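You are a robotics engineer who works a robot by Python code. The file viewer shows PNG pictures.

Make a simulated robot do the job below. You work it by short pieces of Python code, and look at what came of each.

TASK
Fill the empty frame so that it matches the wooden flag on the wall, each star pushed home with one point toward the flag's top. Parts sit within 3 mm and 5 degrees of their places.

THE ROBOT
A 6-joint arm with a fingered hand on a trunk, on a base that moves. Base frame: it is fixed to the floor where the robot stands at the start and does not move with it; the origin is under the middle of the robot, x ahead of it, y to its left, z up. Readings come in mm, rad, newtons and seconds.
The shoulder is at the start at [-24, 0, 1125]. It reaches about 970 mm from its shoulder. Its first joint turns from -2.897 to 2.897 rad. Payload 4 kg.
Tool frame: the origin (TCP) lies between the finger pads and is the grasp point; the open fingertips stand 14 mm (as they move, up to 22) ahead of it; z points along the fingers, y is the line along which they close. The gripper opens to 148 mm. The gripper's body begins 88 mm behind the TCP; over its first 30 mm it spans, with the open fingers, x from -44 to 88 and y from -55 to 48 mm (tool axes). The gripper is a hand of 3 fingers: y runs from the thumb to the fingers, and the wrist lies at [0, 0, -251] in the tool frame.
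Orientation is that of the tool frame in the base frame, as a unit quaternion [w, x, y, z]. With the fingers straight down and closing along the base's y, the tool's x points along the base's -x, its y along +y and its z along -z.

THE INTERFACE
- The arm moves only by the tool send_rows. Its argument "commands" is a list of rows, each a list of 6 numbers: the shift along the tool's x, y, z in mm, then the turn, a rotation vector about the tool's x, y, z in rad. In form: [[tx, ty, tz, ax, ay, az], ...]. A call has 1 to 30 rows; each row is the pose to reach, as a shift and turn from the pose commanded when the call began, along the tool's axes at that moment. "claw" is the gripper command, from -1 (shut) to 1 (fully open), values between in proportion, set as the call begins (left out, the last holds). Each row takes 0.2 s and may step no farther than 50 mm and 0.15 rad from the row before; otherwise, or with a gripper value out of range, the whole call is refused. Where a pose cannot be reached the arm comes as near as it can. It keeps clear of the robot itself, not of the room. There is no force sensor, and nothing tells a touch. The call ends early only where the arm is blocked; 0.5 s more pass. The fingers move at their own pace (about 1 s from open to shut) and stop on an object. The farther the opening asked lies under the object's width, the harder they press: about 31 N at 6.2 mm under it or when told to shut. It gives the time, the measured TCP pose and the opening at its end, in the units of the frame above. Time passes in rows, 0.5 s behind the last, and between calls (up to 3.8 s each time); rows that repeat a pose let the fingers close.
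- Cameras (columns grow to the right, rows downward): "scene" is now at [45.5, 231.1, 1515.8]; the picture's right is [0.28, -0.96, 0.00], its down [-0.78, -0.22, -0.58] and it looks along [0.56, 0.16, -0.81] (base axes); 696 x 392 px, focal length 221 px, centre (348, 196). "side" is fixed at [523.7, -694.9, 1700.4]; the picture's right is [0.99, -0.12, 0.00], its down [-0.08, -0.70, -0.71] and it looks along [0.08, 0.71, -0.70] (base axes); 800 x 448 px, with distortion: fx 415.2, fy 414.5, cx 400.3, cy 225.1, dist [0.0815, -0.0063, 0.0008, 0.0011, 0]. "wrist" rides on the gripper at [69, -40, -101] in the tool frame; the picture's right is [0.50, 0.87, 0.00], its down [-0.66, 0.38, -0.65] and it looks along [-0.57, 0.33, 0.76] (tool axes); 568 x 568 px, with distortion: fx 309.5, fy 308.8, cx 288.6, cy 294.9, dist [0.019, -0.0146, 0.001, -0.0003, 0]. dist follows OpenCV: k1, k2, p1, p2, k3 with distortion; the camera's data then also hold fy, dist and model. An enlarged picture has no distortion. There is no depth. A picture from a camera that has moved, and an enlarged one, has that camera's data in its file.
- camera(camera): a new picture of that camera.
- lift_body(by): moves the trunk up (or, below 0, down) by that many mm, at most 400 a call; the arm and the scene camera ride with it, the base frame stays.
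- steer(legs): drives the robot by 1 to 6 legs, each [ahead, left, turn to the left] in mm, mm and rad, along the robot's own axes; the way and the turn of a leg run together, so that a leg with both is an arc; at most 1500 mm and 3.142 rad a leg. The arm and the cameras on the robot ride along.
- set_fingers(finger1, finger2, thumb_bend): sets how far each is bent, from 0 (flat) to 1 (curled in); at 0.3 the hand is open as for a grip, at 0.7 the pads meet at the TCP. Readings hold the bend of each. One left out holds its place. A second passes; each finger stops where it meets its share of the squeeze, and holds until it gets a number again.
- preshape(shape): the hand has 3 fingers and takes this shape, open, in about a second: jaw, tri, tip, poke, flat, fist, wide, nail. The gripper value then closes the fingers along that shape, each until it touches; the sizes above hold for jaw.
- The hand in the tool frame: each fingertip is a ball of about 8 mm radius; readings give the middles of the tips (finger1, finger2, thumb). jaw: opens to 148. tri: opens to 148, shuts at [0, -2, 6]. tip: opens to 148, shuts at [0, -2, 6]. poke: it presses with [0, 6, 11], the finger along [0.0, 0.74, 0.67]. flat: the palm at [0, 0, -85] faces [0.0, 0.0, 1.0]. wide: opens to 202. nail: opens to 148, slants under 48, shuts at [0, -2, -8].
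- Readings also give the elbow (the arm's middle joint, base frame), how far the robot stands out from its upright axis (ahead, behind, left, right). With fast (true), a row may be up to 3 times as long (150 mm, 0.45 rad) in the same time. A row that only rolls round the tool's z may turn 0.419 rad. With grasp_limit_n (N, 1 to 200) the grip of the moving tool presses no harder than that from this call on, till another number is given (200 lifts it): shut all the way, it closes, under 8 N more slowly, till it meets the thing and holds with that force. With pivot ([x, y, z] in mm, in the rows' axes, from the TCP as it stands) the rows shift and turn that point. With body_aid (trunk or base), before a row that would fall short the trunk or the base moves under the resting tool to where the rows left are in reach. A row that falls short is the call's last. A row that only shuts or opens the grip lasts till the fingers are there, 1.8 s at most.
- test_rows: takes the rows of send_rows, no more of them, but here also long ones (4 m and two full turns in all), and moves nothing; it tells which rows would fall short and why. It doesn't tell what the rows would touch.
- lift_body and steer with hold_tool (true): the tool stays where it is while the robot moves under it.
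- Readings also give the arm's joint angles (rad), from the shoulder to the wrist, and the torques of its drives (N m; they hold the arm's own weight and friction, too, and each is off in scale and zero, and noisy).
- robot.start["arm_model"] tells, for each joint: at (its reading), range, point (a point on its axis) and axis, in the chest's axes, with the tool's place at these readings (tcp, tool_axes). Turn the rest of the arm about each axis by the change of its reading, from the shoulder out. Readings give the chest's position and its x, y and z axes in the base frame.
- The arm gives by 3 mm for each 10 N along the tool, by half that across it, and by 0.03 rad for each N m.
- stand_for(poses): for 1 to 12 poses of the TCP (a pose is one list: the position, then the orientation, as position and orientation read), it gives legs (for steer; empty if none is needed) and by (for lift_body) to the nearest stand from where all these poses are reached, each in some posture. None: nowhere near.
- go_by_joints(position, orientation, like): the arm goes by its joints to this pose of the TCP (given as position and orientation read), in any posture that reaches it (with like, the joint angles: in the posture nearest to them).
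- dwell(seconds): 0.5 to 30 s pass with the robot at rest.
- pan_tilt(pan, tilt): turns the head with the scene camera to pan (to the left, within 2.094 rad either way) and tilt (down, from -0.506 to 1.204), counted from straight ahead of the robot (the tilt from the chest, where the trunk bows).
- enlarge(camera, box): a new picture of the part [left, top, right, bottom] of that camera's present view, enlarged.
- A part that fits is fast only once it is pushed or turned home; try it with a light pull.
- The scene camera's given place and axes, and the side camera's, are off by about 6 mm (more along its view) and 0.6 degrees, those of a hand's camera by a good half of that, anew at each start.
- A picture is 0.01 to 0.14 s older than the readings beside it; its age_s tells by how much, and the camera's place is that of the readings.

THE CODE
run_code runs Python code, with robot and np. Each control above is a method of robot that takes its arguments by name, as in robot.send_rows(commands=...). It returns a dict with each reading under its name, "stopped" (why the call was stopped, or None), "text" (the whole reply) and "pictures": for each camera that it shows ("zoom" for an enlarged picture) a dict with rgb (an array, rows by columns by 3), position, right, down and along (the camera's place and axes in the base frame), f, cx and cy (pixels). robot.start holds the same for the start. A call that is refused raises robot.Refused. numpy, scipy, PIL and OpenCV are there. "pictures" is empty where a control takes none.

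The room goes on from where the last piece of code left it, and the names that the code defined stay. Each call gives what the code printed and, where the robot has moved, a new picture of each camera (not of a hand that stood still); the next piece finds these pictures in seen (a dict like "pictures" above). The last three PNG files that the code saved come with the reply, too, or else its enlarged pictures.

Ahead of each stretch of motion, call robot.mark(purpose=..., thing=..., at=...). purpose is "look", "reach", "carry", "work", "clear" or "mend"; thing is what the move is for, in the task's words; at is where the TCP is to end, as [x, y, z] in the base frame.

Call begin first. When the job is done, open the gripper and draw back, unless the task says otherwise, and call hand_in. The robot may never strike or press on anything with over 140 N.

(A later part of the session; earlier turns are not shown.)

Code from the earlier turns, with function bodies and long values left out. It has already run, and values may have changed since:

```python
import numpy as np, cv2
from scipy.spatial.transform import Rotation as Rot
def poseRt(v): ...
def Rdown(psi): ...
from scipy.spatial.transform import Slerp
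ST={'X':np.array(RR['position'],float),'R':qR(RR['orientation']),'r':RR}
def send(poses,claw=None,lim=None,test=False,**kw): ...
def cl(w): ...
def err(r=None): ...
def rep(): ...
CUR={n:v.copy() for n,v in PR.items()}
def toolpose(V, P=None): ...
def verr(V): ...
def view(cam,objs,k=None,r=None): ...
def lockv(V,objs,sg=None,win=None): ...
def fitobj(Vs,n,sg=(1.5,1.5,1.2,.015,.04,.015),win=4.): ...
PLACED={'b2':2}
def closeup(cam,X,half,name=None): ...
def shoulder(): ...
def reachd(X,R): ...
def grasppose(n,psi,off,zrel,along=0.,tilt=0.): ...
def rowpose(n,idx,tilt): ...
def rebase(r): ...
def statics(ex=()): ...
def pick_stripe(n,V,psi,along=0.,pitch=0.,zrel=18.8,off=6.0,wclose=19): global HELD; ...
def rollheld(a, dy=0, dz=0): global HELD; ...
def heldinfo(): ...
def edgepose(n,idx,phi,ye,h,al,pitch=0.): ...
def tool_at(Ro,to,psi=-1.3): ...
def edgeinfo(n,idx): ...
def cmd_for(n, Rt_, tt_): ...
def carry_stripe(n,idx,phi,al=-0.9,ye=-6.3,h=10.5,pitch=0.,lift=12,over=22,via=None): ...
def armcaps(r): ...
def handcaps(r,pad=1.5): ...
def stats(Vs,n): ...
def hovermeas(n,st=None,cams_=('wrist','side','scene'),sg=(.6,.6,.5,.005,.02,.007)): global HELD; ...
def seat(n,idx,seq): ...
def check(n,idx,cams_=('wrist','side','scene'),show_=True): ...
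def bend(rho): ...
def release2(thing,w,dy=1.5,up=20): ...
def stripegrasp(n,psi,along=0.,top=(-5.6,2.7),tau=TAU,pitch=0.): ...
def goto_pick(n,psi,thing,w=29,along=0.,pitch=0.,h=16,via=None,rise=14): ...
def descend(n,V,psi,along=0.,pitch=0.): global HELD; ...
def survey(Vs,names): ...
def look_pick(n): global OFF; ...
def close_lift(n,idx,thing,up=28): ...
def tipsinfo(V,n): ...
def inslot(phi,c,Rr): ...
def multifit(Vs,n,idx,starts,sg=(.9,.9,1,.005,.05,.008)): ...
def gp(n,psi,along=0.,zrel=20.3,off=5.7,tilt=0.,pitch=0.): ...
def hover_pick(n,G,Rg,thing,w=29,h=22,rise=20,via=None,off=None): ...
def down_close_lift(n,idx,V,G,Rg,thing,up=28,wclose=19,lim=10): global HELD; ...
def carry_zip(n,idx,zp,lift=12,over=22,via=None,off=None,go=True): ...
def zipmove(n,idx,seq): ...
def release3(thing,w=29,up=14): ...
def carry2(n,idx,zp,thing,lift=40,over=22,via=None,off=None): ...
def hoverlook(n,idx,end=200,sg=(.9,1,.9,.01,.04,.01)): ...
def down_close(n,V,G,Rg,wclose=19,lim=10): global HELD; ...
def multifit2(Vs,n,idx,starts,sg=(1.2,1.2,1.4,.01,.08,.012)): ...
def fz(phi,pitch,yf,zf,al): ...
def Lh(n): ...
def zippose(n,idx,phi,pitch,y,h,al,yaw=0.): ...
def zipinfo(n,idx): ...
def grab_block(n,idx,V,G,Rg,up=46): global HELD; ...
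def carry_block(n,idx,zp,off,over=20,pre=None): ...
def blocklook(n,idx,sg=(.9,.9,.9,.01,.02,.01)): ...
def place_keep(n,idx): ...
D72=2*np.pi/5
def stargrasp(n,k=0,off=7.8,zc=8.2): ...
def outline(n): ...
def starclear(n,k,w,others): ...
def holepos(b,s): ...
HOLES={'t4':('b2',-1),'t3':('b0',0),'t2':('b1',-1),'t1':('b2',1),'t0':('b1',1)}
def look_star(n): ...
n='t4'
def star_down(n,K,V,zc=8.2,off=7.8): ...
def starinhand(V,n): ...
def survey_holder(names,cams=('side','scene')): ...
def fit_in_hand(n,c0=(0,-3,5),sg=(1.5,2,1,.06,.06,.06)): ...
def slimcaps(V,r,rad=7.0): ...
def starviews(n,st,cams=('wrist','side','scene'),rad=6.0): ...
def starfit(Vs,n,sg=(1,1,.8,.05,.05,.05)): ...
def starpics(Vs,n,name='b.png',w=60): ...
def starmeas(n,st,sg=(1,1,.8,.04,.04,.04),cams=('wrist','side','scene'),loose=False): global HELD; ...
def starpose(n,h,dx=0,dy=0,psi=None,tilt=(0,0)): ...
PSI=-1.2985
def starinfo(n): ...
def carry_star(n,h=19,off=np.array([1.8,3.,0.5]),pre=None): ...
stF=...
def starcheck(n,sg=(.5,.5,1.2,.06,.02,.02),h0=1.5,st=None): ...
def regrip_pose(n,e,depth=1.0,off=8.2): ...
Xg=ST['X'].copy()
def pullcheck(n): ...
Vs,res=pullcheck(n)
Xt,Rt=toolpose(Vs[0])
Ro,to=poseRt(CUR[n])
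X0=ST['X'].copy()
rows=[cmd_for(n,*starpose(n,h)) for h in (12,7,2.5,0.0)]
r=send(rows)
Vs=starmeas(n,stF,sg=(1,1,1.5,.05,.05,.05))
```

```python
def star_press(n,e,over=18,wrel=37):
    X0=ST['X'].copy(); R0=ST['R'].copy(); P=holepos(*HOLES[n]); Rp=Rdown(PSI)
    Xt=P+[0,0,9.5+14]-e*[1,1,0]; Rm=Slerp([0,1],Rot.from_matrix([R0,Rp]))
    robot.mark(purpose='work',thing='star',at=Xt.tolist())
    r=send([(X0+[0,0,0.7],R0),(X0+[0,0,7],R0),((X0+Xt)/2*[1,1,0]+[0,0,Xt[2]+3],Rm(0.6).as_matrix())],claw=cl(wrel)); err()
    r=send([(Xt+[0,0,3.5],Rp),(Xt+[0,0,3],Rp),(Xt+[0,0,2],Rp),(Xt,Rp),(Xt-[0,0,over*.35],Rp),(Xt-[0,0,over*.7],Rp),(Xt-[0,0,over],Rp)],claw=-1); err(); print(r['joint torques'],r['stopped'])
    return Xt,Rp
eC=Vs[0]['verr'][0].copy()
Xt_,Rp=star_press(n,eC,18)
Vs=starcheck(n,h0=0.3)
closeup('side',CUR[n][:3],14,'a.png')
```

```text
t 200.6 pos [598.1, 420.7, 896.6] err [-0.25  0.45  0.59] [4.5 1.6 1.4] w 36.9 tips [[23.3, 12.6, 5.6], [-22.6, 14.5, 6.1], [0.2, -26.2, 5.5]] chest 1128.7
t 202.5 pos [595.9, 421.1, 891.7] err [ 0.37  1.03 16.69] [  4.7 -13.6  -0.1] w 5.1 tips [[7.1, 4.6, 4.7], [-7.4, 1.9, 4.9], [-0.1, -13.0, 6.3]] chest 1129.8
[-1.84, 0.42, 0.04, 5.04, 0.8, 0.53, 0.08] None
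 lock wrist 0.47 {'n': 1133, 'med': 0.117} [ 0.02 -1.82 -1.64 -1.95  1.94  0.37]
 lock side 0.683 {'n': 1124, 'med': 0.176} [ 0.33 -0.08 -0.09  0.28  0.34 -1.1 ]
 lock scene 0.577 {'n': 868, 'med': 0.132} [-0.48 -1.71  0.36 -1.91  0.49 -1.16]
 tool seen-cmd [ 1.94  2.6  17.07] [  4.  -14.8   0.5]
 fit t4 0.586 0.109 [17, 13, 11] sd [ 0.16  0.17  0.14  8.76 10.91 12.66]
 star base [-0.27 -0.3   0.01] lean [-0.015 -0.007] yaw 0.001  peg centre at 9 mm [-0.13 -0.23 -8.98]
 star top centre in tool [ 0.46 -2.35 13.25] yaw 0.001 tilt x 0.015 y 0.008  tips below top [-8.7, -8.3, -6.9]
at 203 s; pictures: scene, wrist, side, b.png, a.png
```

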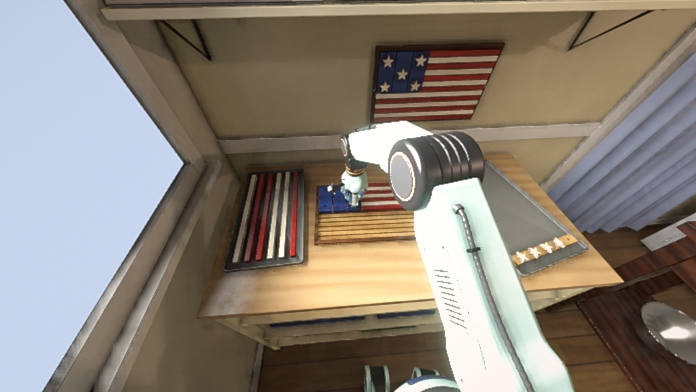

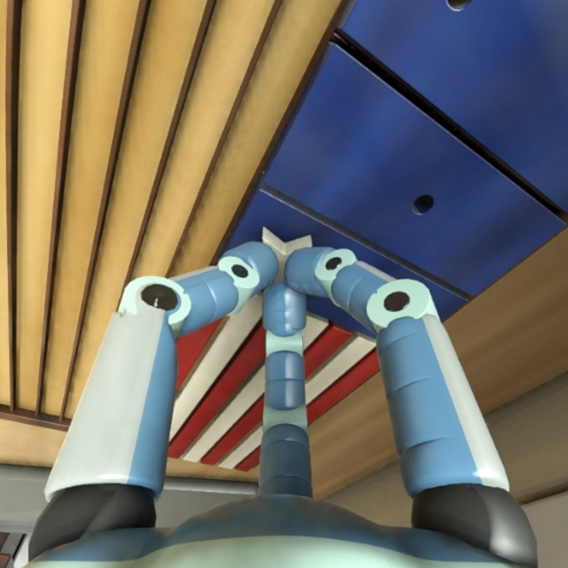

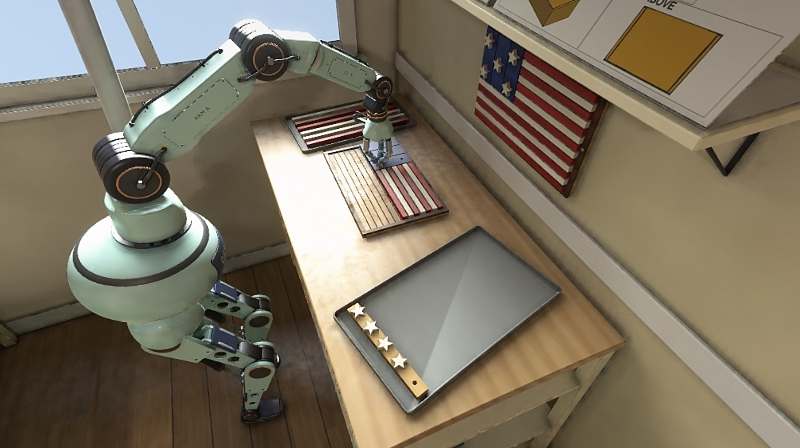

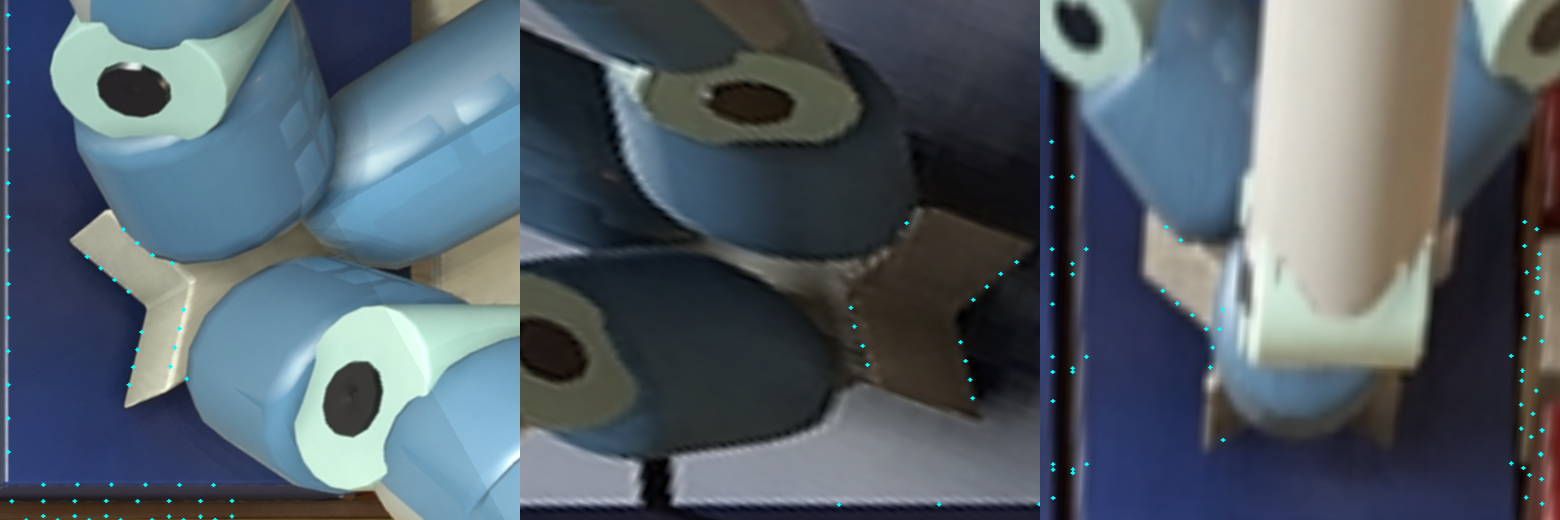

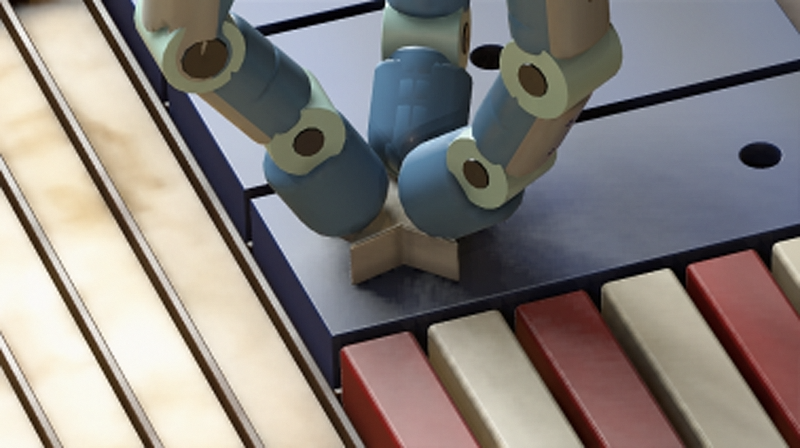

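```python
def star_regrip(n,e,Xt,Rp,ztop=5.8,off=6.8,tilt=0.04,w=39):
    Ro,to=poseRt(CUR[n]); ya=np.arctan2(Ro[1,0],Ro[0,0]); psi=ya-np.pi/2; psi+=np.round((PSI-psi)/D72)*D72
    Rg=Rdown(psi)@Rot.from_rotvec([-tilt,0,0]).as_matrix(); top=holepos(*HOLES[n])+[0,0,9.5]
    Gc=top-Rg@[0,-off,ztop]-e
    robot.mark(purpose='work',thing='star',at=Gc.tolist())
    r=send([(Xt-[0,0,5],Rp),(Xt+[0,0,2],Rp)]); 
    r=send([(Xt+[0,0,2.5],Rp),((Xt+Gc)/2*[1,1,0]+[0,0,Xt[2]+2],Rg),(Gc+[0,0,7],Rg),(Gc+[0,0,2.5],Rg),(Gc,Rg)],claw=cl(w)); err()
    return Gc
def star_pull(n,up=2.5):
    r=robot.set_fingers(finger1=0.72,finger2=0.72,thumb_bend=0.635); ST['r']=r; err(); print(r['bend'])
    r=send([(ST['X']+[0,0,up],ST['R'])]); err(); print(r['bend'])
Gc=star_regrip(n,np.array([0.4,2.3,0.1]),Xt_,Rp)
Vs=starcheck(n,h0=0.3)
```

```text
t 205.5 pos [601.2, 422.0, 885.0] err [-0.45  0.28  0.02] [-2.9  2.5 -2.4] w 39.9 tips [[23.5, 14.1, 5.5], [-23.9, 12.9, 6.4], [-0.4, -27.7, 6.4]] chest 1129.5
 lock wrist 0.499 {'n': 1134, 'med': 0.12} [-0.27 -0.63 -0.13 -2.28  0.99  0.44]
 lock side 0.719 {'n': 1115, 'med': 0.182} [ 0.36 -0.09 -0.03  0.23  0.32 -1.13]
 lock scene 0.569 {'n': 867, 'med': 0.129} [ 0.01 -1.65  0.44 -1.87 -0.17 -1.18]
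 tool seen-cmd [0.05 1.89 0.11] [-4.9 -2.6 -1.1]
 fit t4 0.815 0.064 [53, 50, 20] sd [0.06 0.06 0.05 2.59 5.08 4.65]
 star base [-0.64  0.62  0.19] lean [-0.006  0.001] yaw -0.026  peg centre at 9 mm [-0.59  0.61 -8.81]
 star top centre in tool [ 1.02 -5.74  5.88] yaw -0.026 tilt x 0.000 y 0.042  tips below top [-1.2, -0.3, 1.4]
at 206 s; pictures: scene, wrist, side, b.png
```

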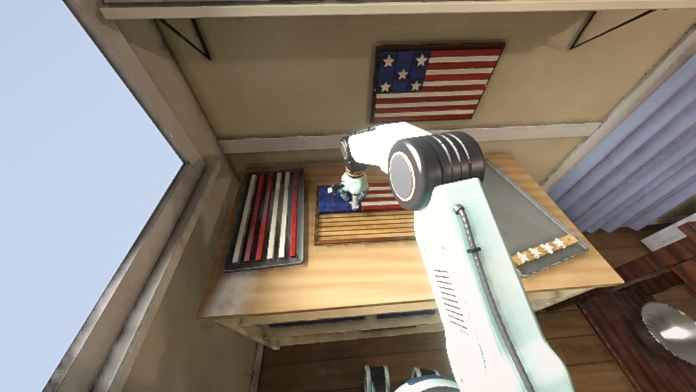

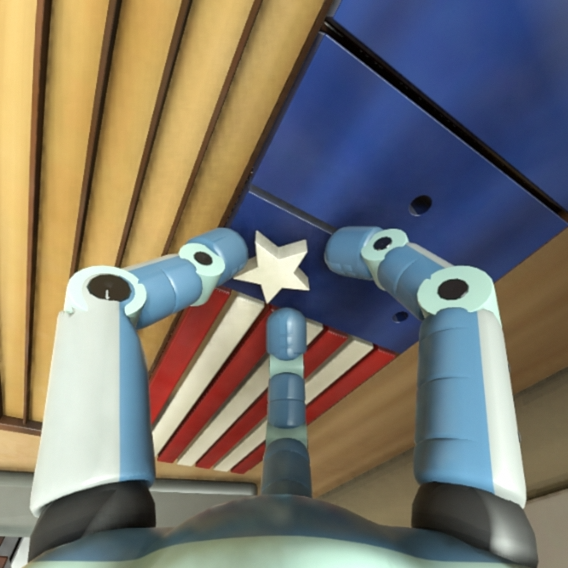

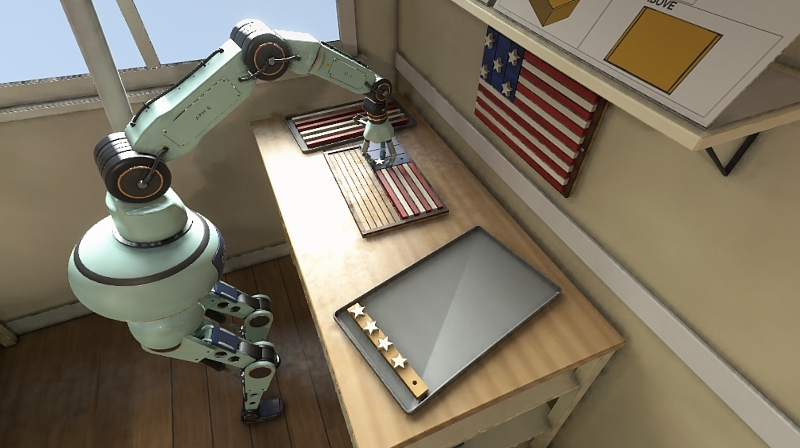

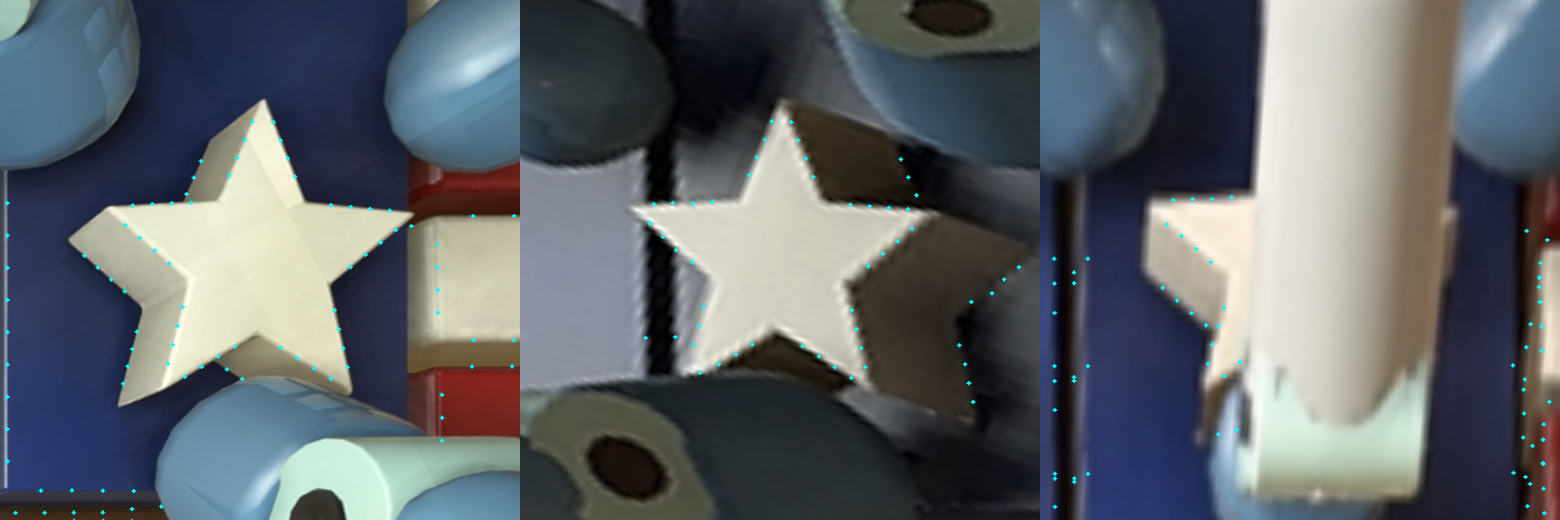

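```python
star_pull(n)
Vs,res=pullcheck(n)
closeup('side',CUR[n][:3],14,'a.png')
```

```text
t 206.8 pos [600.2, 422.0, 885.5] err [-1.45  0.28  0.52] [-4.5  3.7 -2.4] w 16.8 tips [[12.9, 7.6, 7.6], [-12.8, 8.2, 7.2], [-0.3, -20.9, 5.3]] chest 1129.5
[0.66, 0.66, 0.63]
t 207.5 pos [600.4, 422.5, 888.6] err [-1.25  0.78  1.12] [-4.1  0.9 -2.4] w 15.9 tips [[10.8, 7.4, 5.9], [-11.0, 7.1, 6.5], [0.1, -21.8, 7.1]] chest 1129.5
[0.67, 0.67, 0.64]
 lock wrist 0.47 {'n': 1037, 'med': 0.118} [-0.37 -1.09 -1.3  -2.04  3.31 -0.09]
 lock side 0.707 {'n': 1087, 'med': 0.18} [ 0.34 -0.09 -0.06  0.29  0.32 -1.15]
 lock scene 0.593 {'n': 865, 'med': 0.125} [ 0.05 -1.68  0.55 -1.91 -0.22 -1.21]
 tool seen-cmd [-0.06  1.89  0.44] [-5.1 -2.1 -1. ]
 fit b2 0.549 0.084 [44, 33, 15] moved [ 0.15  0.46 -0.01  0.77  1.12  1.06] sd [0.09 0.09 0.09 1.47 3.9  2.06]
 block at the hole rose [0.16 0.43 0.03] tilt [0.001 0.001]
 fit t4 0.573 0.103 [31, 29, 12] sd [0.08 0.08 0.07 3.78 6.85 6.82]
 star rose 2.67, gap to block 2.83
 star top centre in tool [ 1.26 -5.93  6.04] yaw 0.002 tilt x 0.032 y 0.022  tips below top [-0.7, 0.6, 1.4]
 star base [-0.61  0.5   2.86] lean [-0.037 -0.018] yaw 0.002  peg centre at 9 mm [-0.28  0.67 -6.13]
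at 207 s; pictures: scene, wrist, side, b.png, a.png
```

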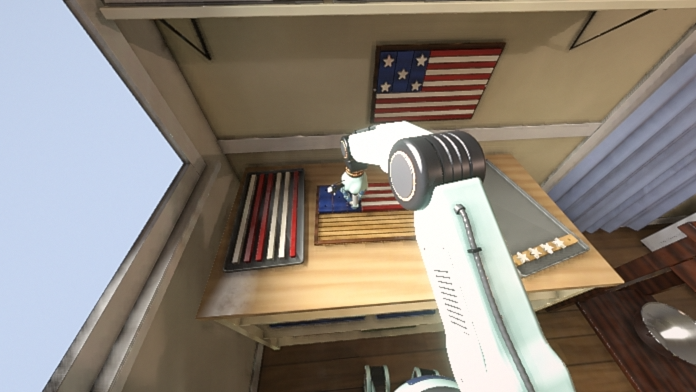

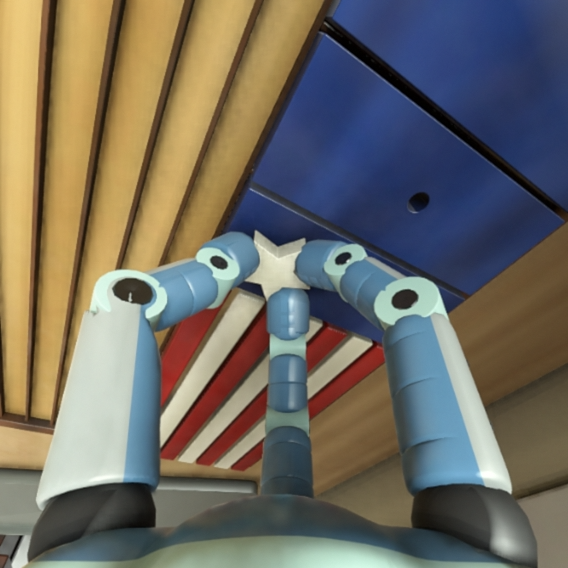

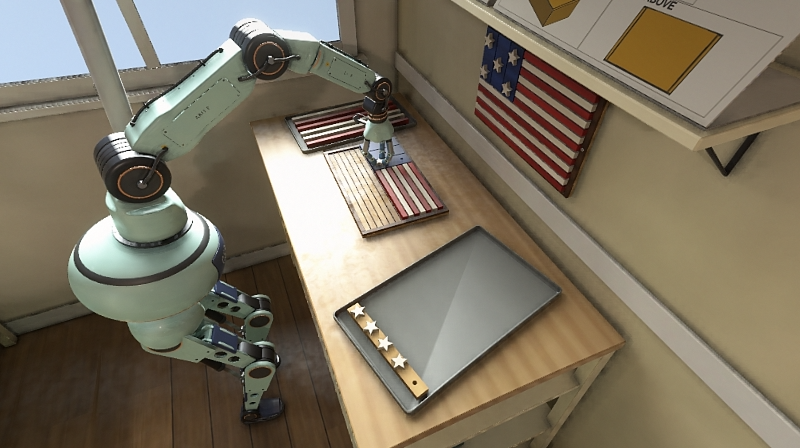

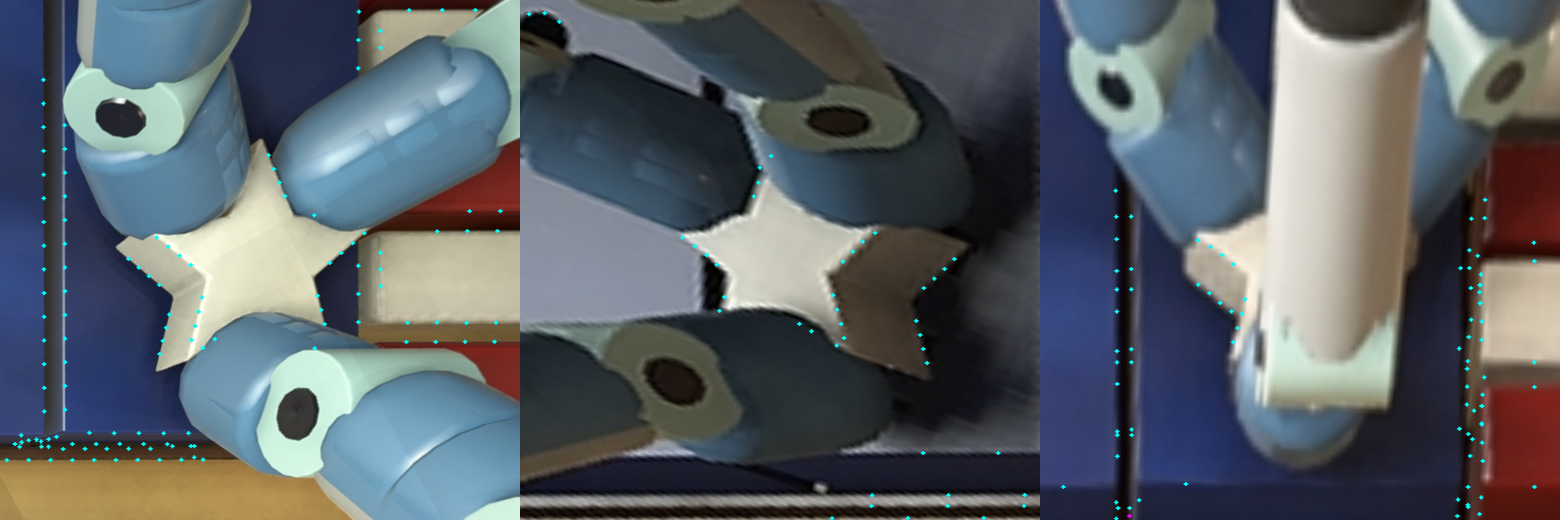

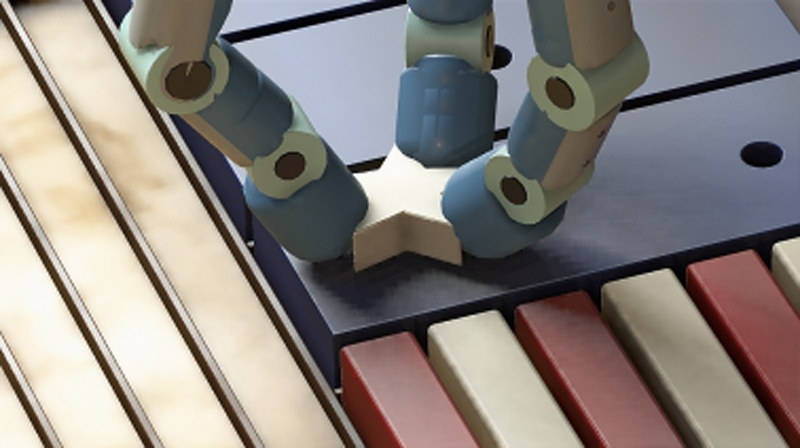

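```python
CUR[n]=res[n].copy(); Xt,Rt=toolpose(Vs[0]); Ro,to=poseRt(CUR[n]); HELD=(Rt.T@Ro,Rt.T@(to-Xt))
CUR['b2'][:2]+=[0.16,0.45]
rows=[cmd_for(n,*starpose(n,h,dx=-0.1,dy=0.2)) for h in (8,14,17,12,6,1,-3,-5.5)]
robot.mark(purpose='work',thing='star',at=rows[-1][0].tolist())
r=send(rows); err(); print(r['joint torques'])
Xdn=ST['X'].copy()
Vs=starcheck(n,h0=0.3)
```

```text
t 209.5 pos [601.8, 419.8, 885.1] err [-0.27 -1.32  6.19] [-2.9 -1.1 -0.2] w 13.9 tips [[9.3, 4.9, 4.9], [-9.5, 5.4, 4.8], [0.1, -21.8, 7.1]] chest 1129.0
[-1.4, -12.01, -0.08, -3.01, -0.14, -0.36, 0.13]
 lock wrist 0.462 {'n': 1069, 'med': 0.11} [ 0.36 -1.28 -1.32 -0.82  2.15  0.4 ]
 lock side 0.704 {'n': 1109, 'med': 0.183} [ 0.3  -0.08 -0.11  0.31  0.35 -1.1 ]
 lock scene 0.585 {'n': 892, 'med': 0.128} [-0.06 -1.79  0.31 -2.03 -0.07 -1.16]
 tool seen-cmd [-0.07  1.55  6.96] [-4.2 -4.7  1.2]
 fit t4 0.599 0.059 [19, 16, 13] sd [0.11 0.11 0.1  5.55 8.11 9.76]
 star base [-0.15 -0.69  0.03] lean [-0.013 -0.006] yaw 0.055  peg centre at 9 mm [-0.04 -0.63 -8.97]
 star top centre in tool [ 1.72 -6.79  6.95] yaw 0.055 tilt x 0.045 y 0.019  tips below top [-2.6, -1.9, 0.5]
at 209 s; pictures: scene, wrist, side, b.png
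```

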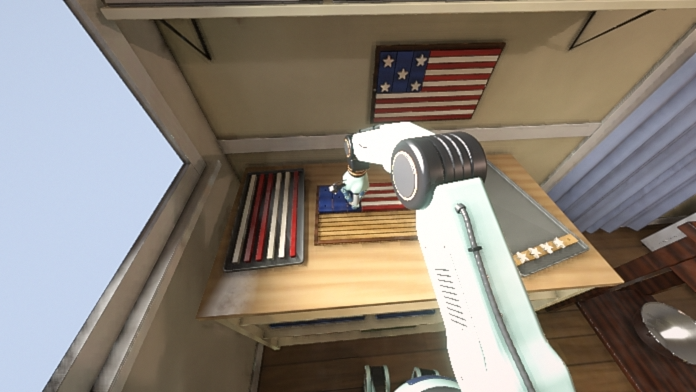

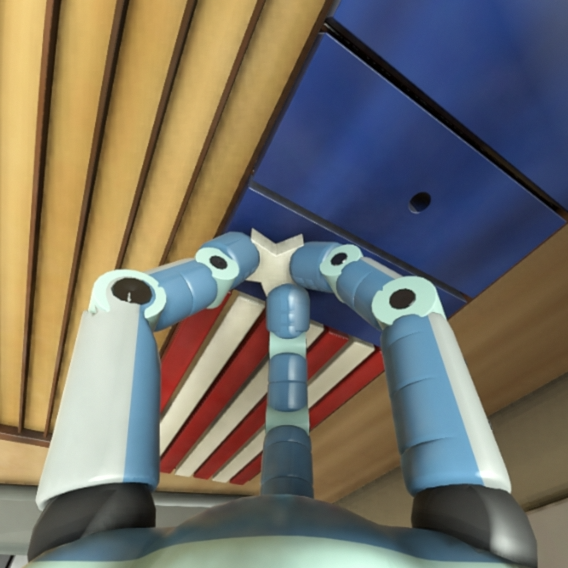

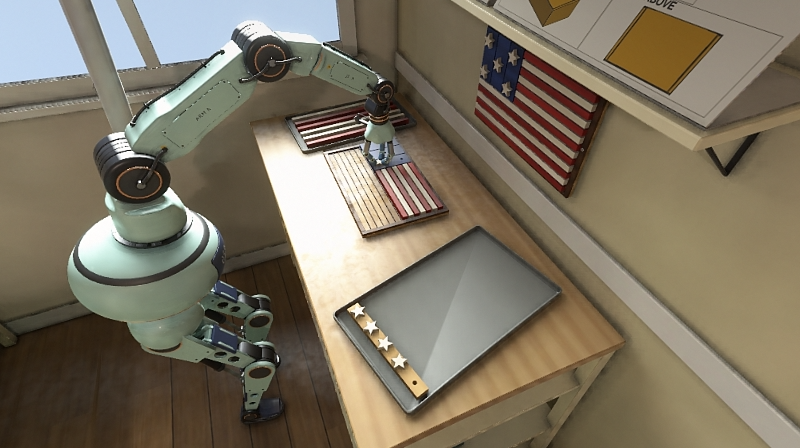

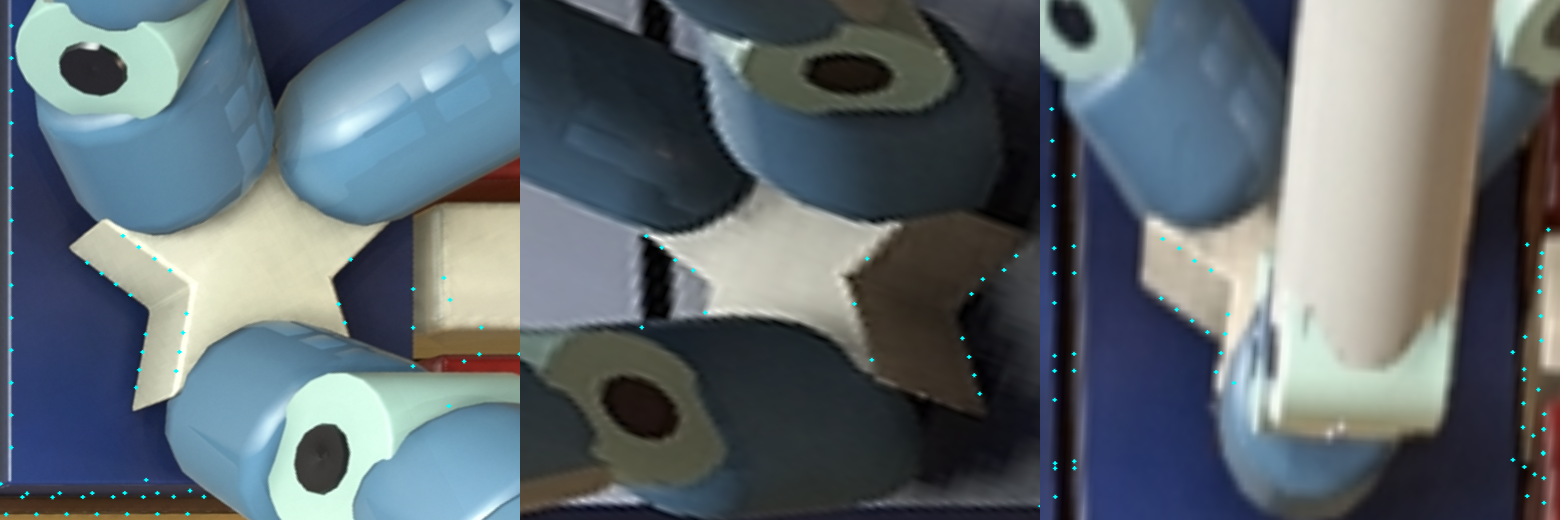

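```python
r=send([(Xdn+[0,0,6],ST['R']),(Xdn+[0,0,9.3],ST['R'])]); err()
Vs,res=pullcheck(n)
closeup('side',CUR[n][:3],14,'a.png')
```

```text
t 210.2 pos [602.5, 420.3, 887.2] err [ 0.43 -0.82 -1.01] [-4.1 -2.7 -0.2] w 16.3 tips [[10.3, 6.0, 6.7], [-10.3, 6.2, 6.6], [0.0, -24.3, 7.3]] chest 1129.0
 lock wrist 0.47 {'n': 1040, 'med': 0.114} [ 0.59 -1.54 -1.33 -1.77  1.92 -2.14]
 lock side 0.708 {'n': 1080, 'med': 0.188} [ 0.33 -0.09 -0.07  0.28  0.34 -1.12]
 lock scene 0.606 {'n': 880, 'med': 0.119} [ 0.12 -1.77  0.46 -1.95 -0.36 -1.23]
 tool seen-cmd [ 0.21  1.52 -0.18] [-6.  -4.8  0.2]
 fit b2 0.559 0.084 [44, 32, 12] moved [ 0.04 -0.02 -0.23 -1.32 -5.74 -0.43] sd [0.08 0.09 0.1  1.45 3.92 2.14]
 block at the hole rose [ 0.03  0.03 -0.25] tilt [-0.006 -0.   ]
 fit t4 0.547 0.084 [32, 36, 15] sd [0.08 0.08 0.07 3.57 6.86 6.77]
 star rose 2.76, gap to block 3.04
 star top centre in tool [ 1.44 -7.21  6.35] yaw 0.010 tilt x 0.046 y -0.034  tips below top [0.4, 1.2, 0.4]
 star base [ 0.29 -0.37  2.79] lean [-0.016 -0.058] yaw 0.008  peg centre at 9 mm [ 0.43  0.15 -6.19]
at 210 s; pictures: scene, wrist, side, b.png, a.png
```

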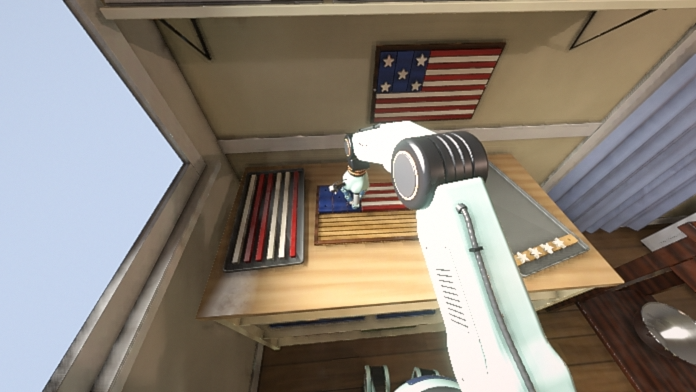

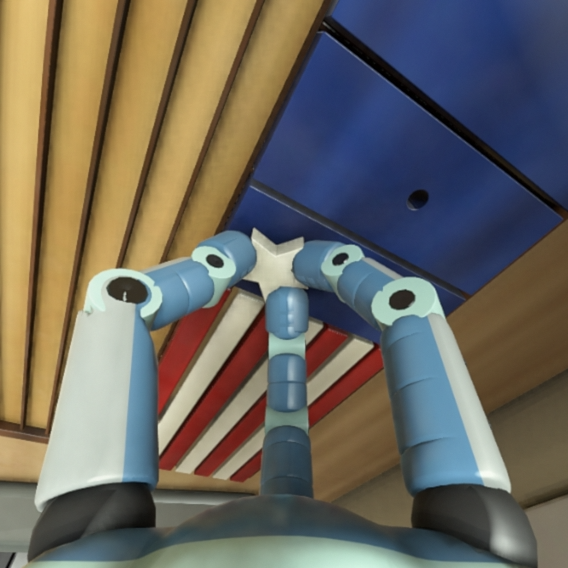

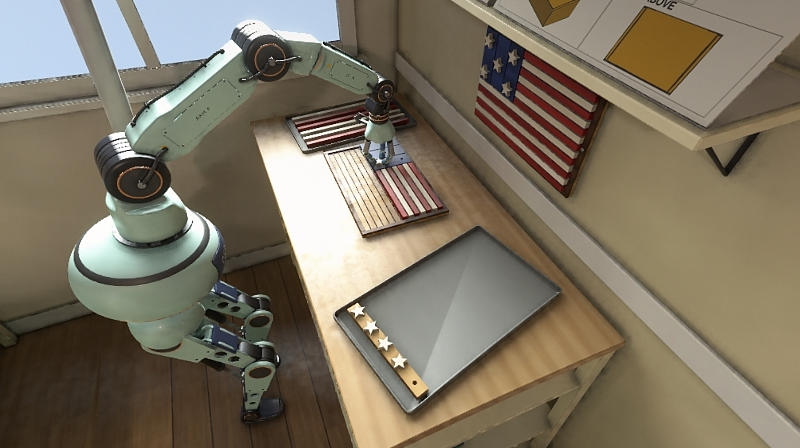

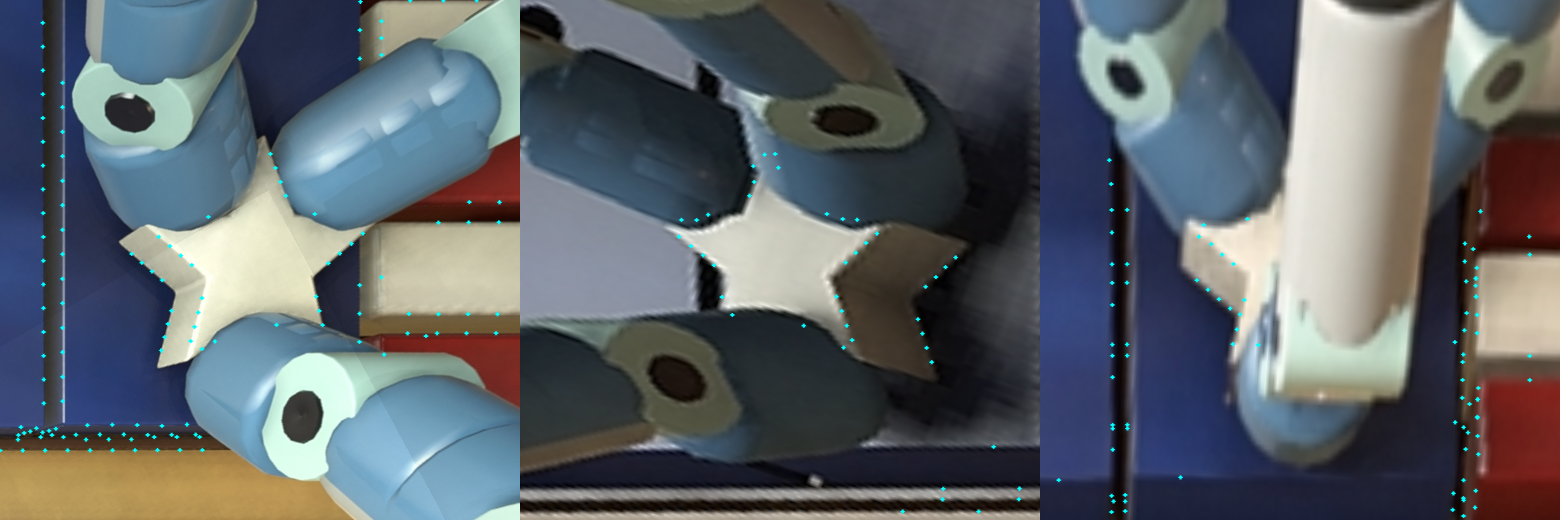

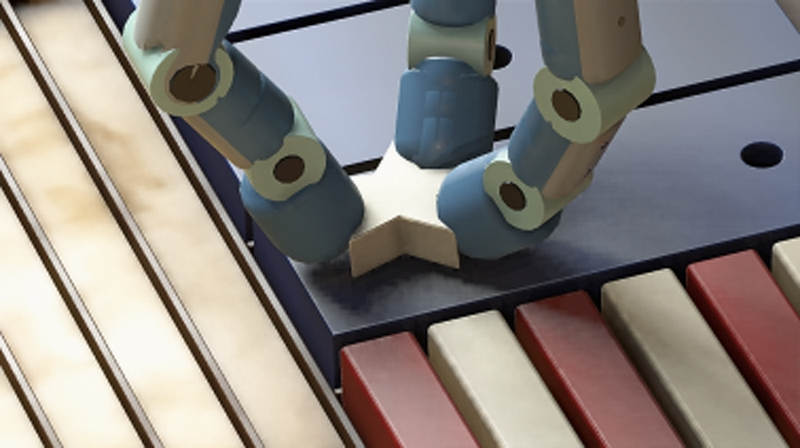

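```python
CUR[n]=res[n].copy(); Xt,Rt=toolpose(Vs[0]); Ro,to=poseRt(CUR[n]); HELD=(Rt.T@Ro,Rt.T@(to-Xt))
rows=[cmd_for(n,*starpose(n,h)) for h in (9,15.5,11,5,0.3)]
robot.mark(purpose='work',thing='star',at=rows[-1][0].tolist())
r=send(rows); err()
Vs=starcheck(n,h0=0.3); c,u,ya=starinfo(n)
if abs(c[2])<1.5 and abs(ya)<0.05:
    Xt_,Rp=star_press(n,np.array([0.6,2.0,0]),30)
    Vs=starcheck(n,h0=0.3)
closeup('side',CUR[n][:3],14,'a.png')
```

```text
t 211.6 pos [602.5, 421.6, 884.6] err [-0.8   0.16 -0.7 ] [-4.5 -0.1 -2.7] w 16.4 tips [[10.3, 6.0, 6.7], [-10.3, 6.2, 6.6], [0.0, -24.3, 7.3]] chest 1129.0
 lock wrist 0.472 {'n': 1159, 'med': 0.115} [-0.06 -1.67 -1.28 -2.9   2.69  0.46]
 lock side 0.7 {'n': 1112, 'med': 0.179} [ 0.32 -0.1  -0.07  0.29  0.34 -1.18]
 lock scene 0.607 {'n': 873, 'med': 0.12} [ 0.12 -1.82  0.32 -2.08 -0.26 -1.24]
 tool seen-cmd [-0.08  2.02 -0.28] [-5.4 -3.5 -1. ]
 fit t4 0.665 0.1 [26, 23, 15] sd [0.09 0.09 0.08 4.31 7.11 7.91]
 star base [-0.63 -0.13  0.58] lean [-0.018 -0.004] yaw 0.001  peg centre at 9 mm [-0.47 -0.09 -8.42]
 star top centre in tool [ 1.67 -7.24  6.  ] yaw 0.013 tilt x 0.065 y -0.038  tips below top [0.6, 1.9, 0.7]
 star base [-0.63 -0.13  0.58] lean [-0.018 -0.004] yaw 0.001  peg centre at 9 mm [-0.47 -0.09 -8.42]
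t 213.3 pos [599.8, 421.7, 895.6] err [ 0.51  0.63 -0.41] [-1.4  3.7 -0.2] w 38.0 tips [[22.9, 13.8, 6.8], [-22.1, 12.9, 5.6], [-0.1, -26.7, 6.8]] chest 1129.0
t 215.2 pos [598.3, 422.3, 889.0] err [ 3.01  1.61 25.99] [  4.7 -13.6  -2.9] w 11.6 tips [[8.1, 2.8, 2.7], [-8.0, 3.6, 3.2], [-0.4, -14.3, 5.9]] chest 1128.8
[-1.57, 11.31, 0.13, 10.1, 0.64, 0.25, 0.11] None
 lock wrist 0.484 {'n': 1226, 'med': 0.121} [ 0.02 -0.74 -1.48 -3.08  0.6   0.12]
 lock side 0.706 {'n': 1123, 'med': 0.177} [ 0.31 -0.07 -0.12  0.31  0.35 -1.11]
 lock scene 0.562 {'n': 869, 'med': 0.127} [-0.07 -1.75  0.17 -1.93  0.08 -1.16]
 tool seen-cmd [ 2.94  2.21 27.42] [  3.2 -18.4  -1.9]
 fit t4 0.669 0.072 [14, 10, 12] sd [ 0.17  0.17  0.14  9.14 11.62 11.88]
 star base [-0.64 -0.39 -0.15] lean [-0.006 -0.004] yaw 0.002  peg centre at 9 mm [-0.58 -0.35 -9.15]
 star top centre in tool [ 1.13 -2.95 11.75] yaw 0.004 tilt x 0.004 y 0.015  tips below top [-9.2, -8.6, -5.7]
at 215 s; pictures: scene, wrist, side, b.png, a.png
```

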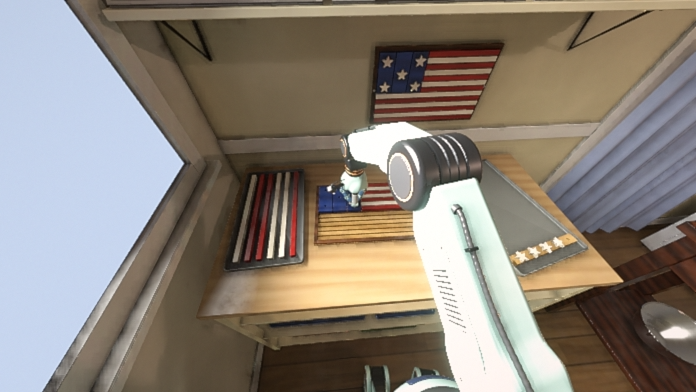

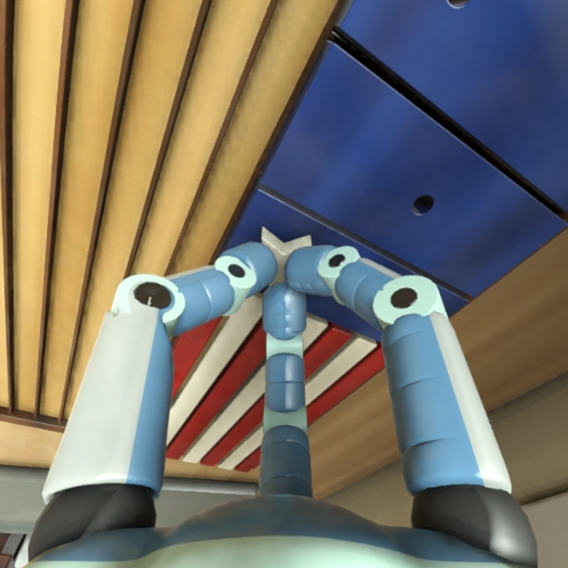

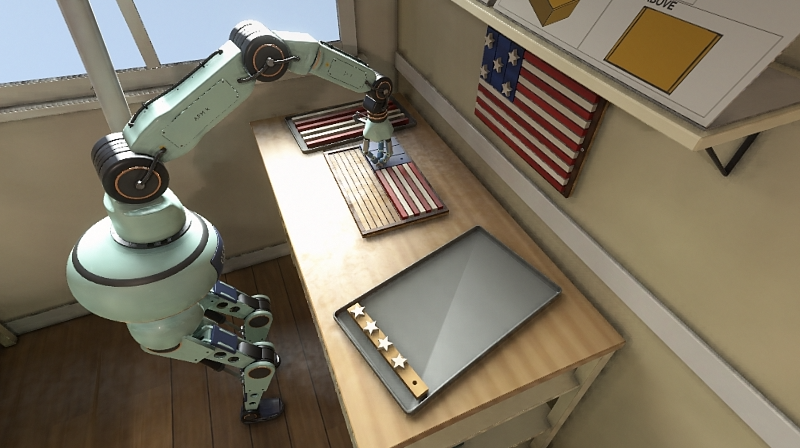

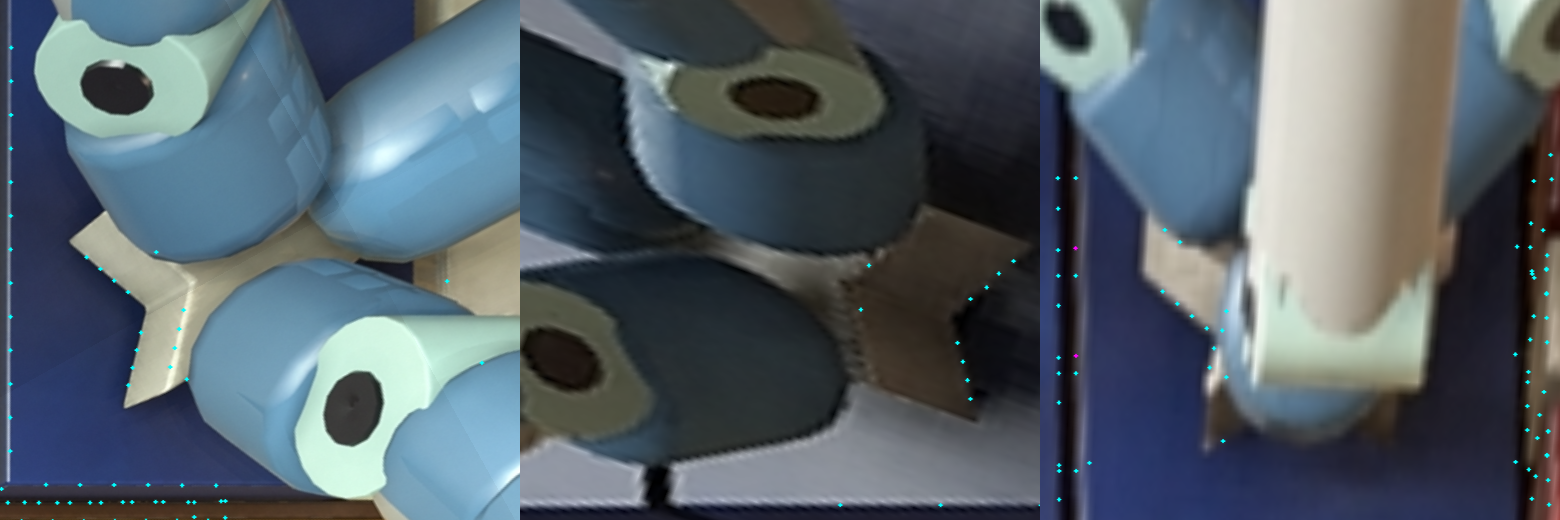

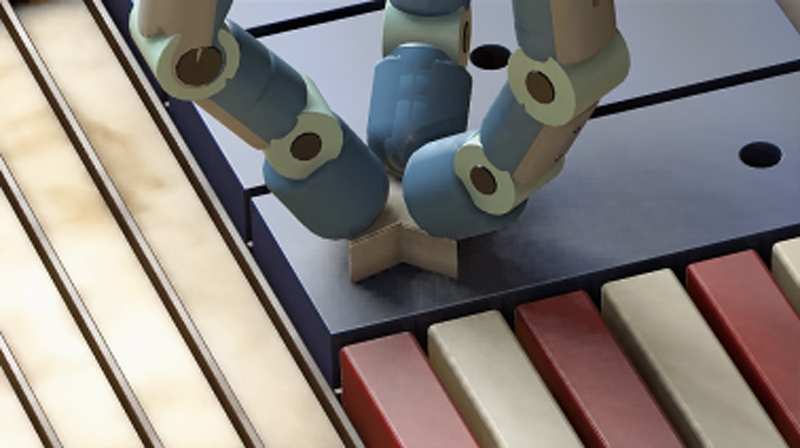

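```python
r=send([(Xt_-[0,0,17],Rp),(Xt_-[0,0,6],Rp),(Xt_+[0,0,2],Rp)])
def star_regrip2(n,e,Xt,Rp,ztop=5.7,off=6.8,tilt=0.03,w=39):
    Ro,to=poseRt(CUR[n]); ya=np.arctan2(Ro[1,0],Ro[0,0]); psi=ya-np.pi/2; psi+=np.round((PSI-psi)/D72)*D72
    Rg=Rdown(psi)@Rot.from_rotvec([-tilt,0,0]).as_matrix(); top=holepos(*HOLES[n])+[0,0,9.5]
    Gc=top-Rg@[0,-off,ztop]-e
    robot.mark(purpose='work',thing='star',at=Gc.tolist())
    r=send([(Xt+[0,0,2.5],Rp),((Xt+Gc)/2*[1,1,0]+[0,0,Xt[2]+2],Rg),(Gc+[0,0,7],Rg),(Gc+[0,0,2.5],Rg),(Gc,Rg)],claw=cl(w)); err()
    return Gc
Gc=star_regrip2(n,np.array([0.1,1.6,0.1]),Xt_,Rp)
Vs=starcheck(n,h0=0.3)
star_pull(n)
Vs,res=pullcheck(n)
closeup('side',CUR[n][:3],14,'a.png')
```

```text
t 218.1 pos [602.9, 423.5, 885.5] err [0.73 0.61 0.69] [-6.2  4.9 -5.9] w 38.6 tips [[22.8, 13.8, 5.0], [-24.2, 13.9, 6.1], [0.6, -27.2, 5.9]] chest 1130.1
 lock wrist 0.493 {'n': 1182, 'med': 0.117} [-1.38 -0.77 -0.99 -3.96  1.98  0.42]
 lock side 0.715 {'n': 1108, 'med': 0.177} [ 0.34 -0.09 -0.06  0.28  0.33 -1.15]
 lock scene 0.566 {'n': 840, 'med': 0.128} [-0.16 -1.54  0.49 -1.81  0.05 -1.22]
 tool seen-cmd [0.57 2.27 0.31] [-8.1  1.6 -4. ]
 fit t4 0.824 0.056 [48, 47, 16] sd [0.06 0.06 0.05 2.67 5.24 5.07]
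 star base [-0.31  0.29  0.18] lean [-0.007 -0.002] yaw 0.016  peg centre at 9 mm [-0.24  0.3  -8.82]
 star top centre in tool [-0.12 -7.15  5.98] yaw 0.019 tilt x -0.000 y 0.024  tips below top [-1.5, -0.4, 0.4]
t 219.4 pos [601.8, 422.4, 884.8] err [-0.37 -0.49 -0.01] [-6.2  4.9 -5.9] w 16.5 tips [[11.9, 9.7, 7.1], [-11.2, 8.1, 6.9], [0.4, -19.9, 3.7]] chest 1130.1
[0.66, 0.66, 0.62]
t 219.9 pos [602.0, 423.9, 886.3] err [-0.17  1.01 -1.01] [-6.2  4.9 -5.9] w 15.7 tips [[10.8, 7.0, 6.3], [-10.7, 7.6, 6.6], [0.4, -22.0, 7.0]] chest 1130.1
[0.67, 0.68, 0.64]
 lock wrist 0.469 {'n': 1088, 'med': 0.115} [-0.34 -1.26 -2.2  -0.76  0.66  1.01]
 lock side 0.708 {'n': 1087, 'med': 0.182} [ 0.33 -0.1  -0.07  0.28  0.32 -1.14]
 lock scene 0.594 {'n': 841, 'med': 0.121} [ 0.19 -1.7   0.41 -1.9  -0.36 -1.2 ]
 tool seen-cmd [ 0.02  1.94 -0.04] [-8.   1.9 -3.9]
 fit b2 0.529 0.077 [43, 33, 13] moved [ 0.03  0.14 -0.19 -0.69 -5.92 -0.23] sd [0.08 0.09 0.09 1.49 3.8  1.96]
 block at the hole rose [ 0.02  0.17 -0.2 ] tilt [-0.006 -0.   ]
 fit t4 0.517 0.106 [31, 33, 13] sd [0.08 0.08 0.07 3.88 6.75 7.23]
 star rose 1.43, gap to block 1.81
 star top centre in tool [ 1.03 -6.02  6.75] yaw -0.012 tilt x 0.074 y 0.062  tips below top [-2.0, -0.1, 1.3]
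 star base [-0.6   0.47  1.61] lean [-0.081  0.036] yaw -0.014  peg centre at 9 mm [ 0.13  0.15 -7.35]
at 220 s; pictures: scene, wrist, side, b.png, a.png
```

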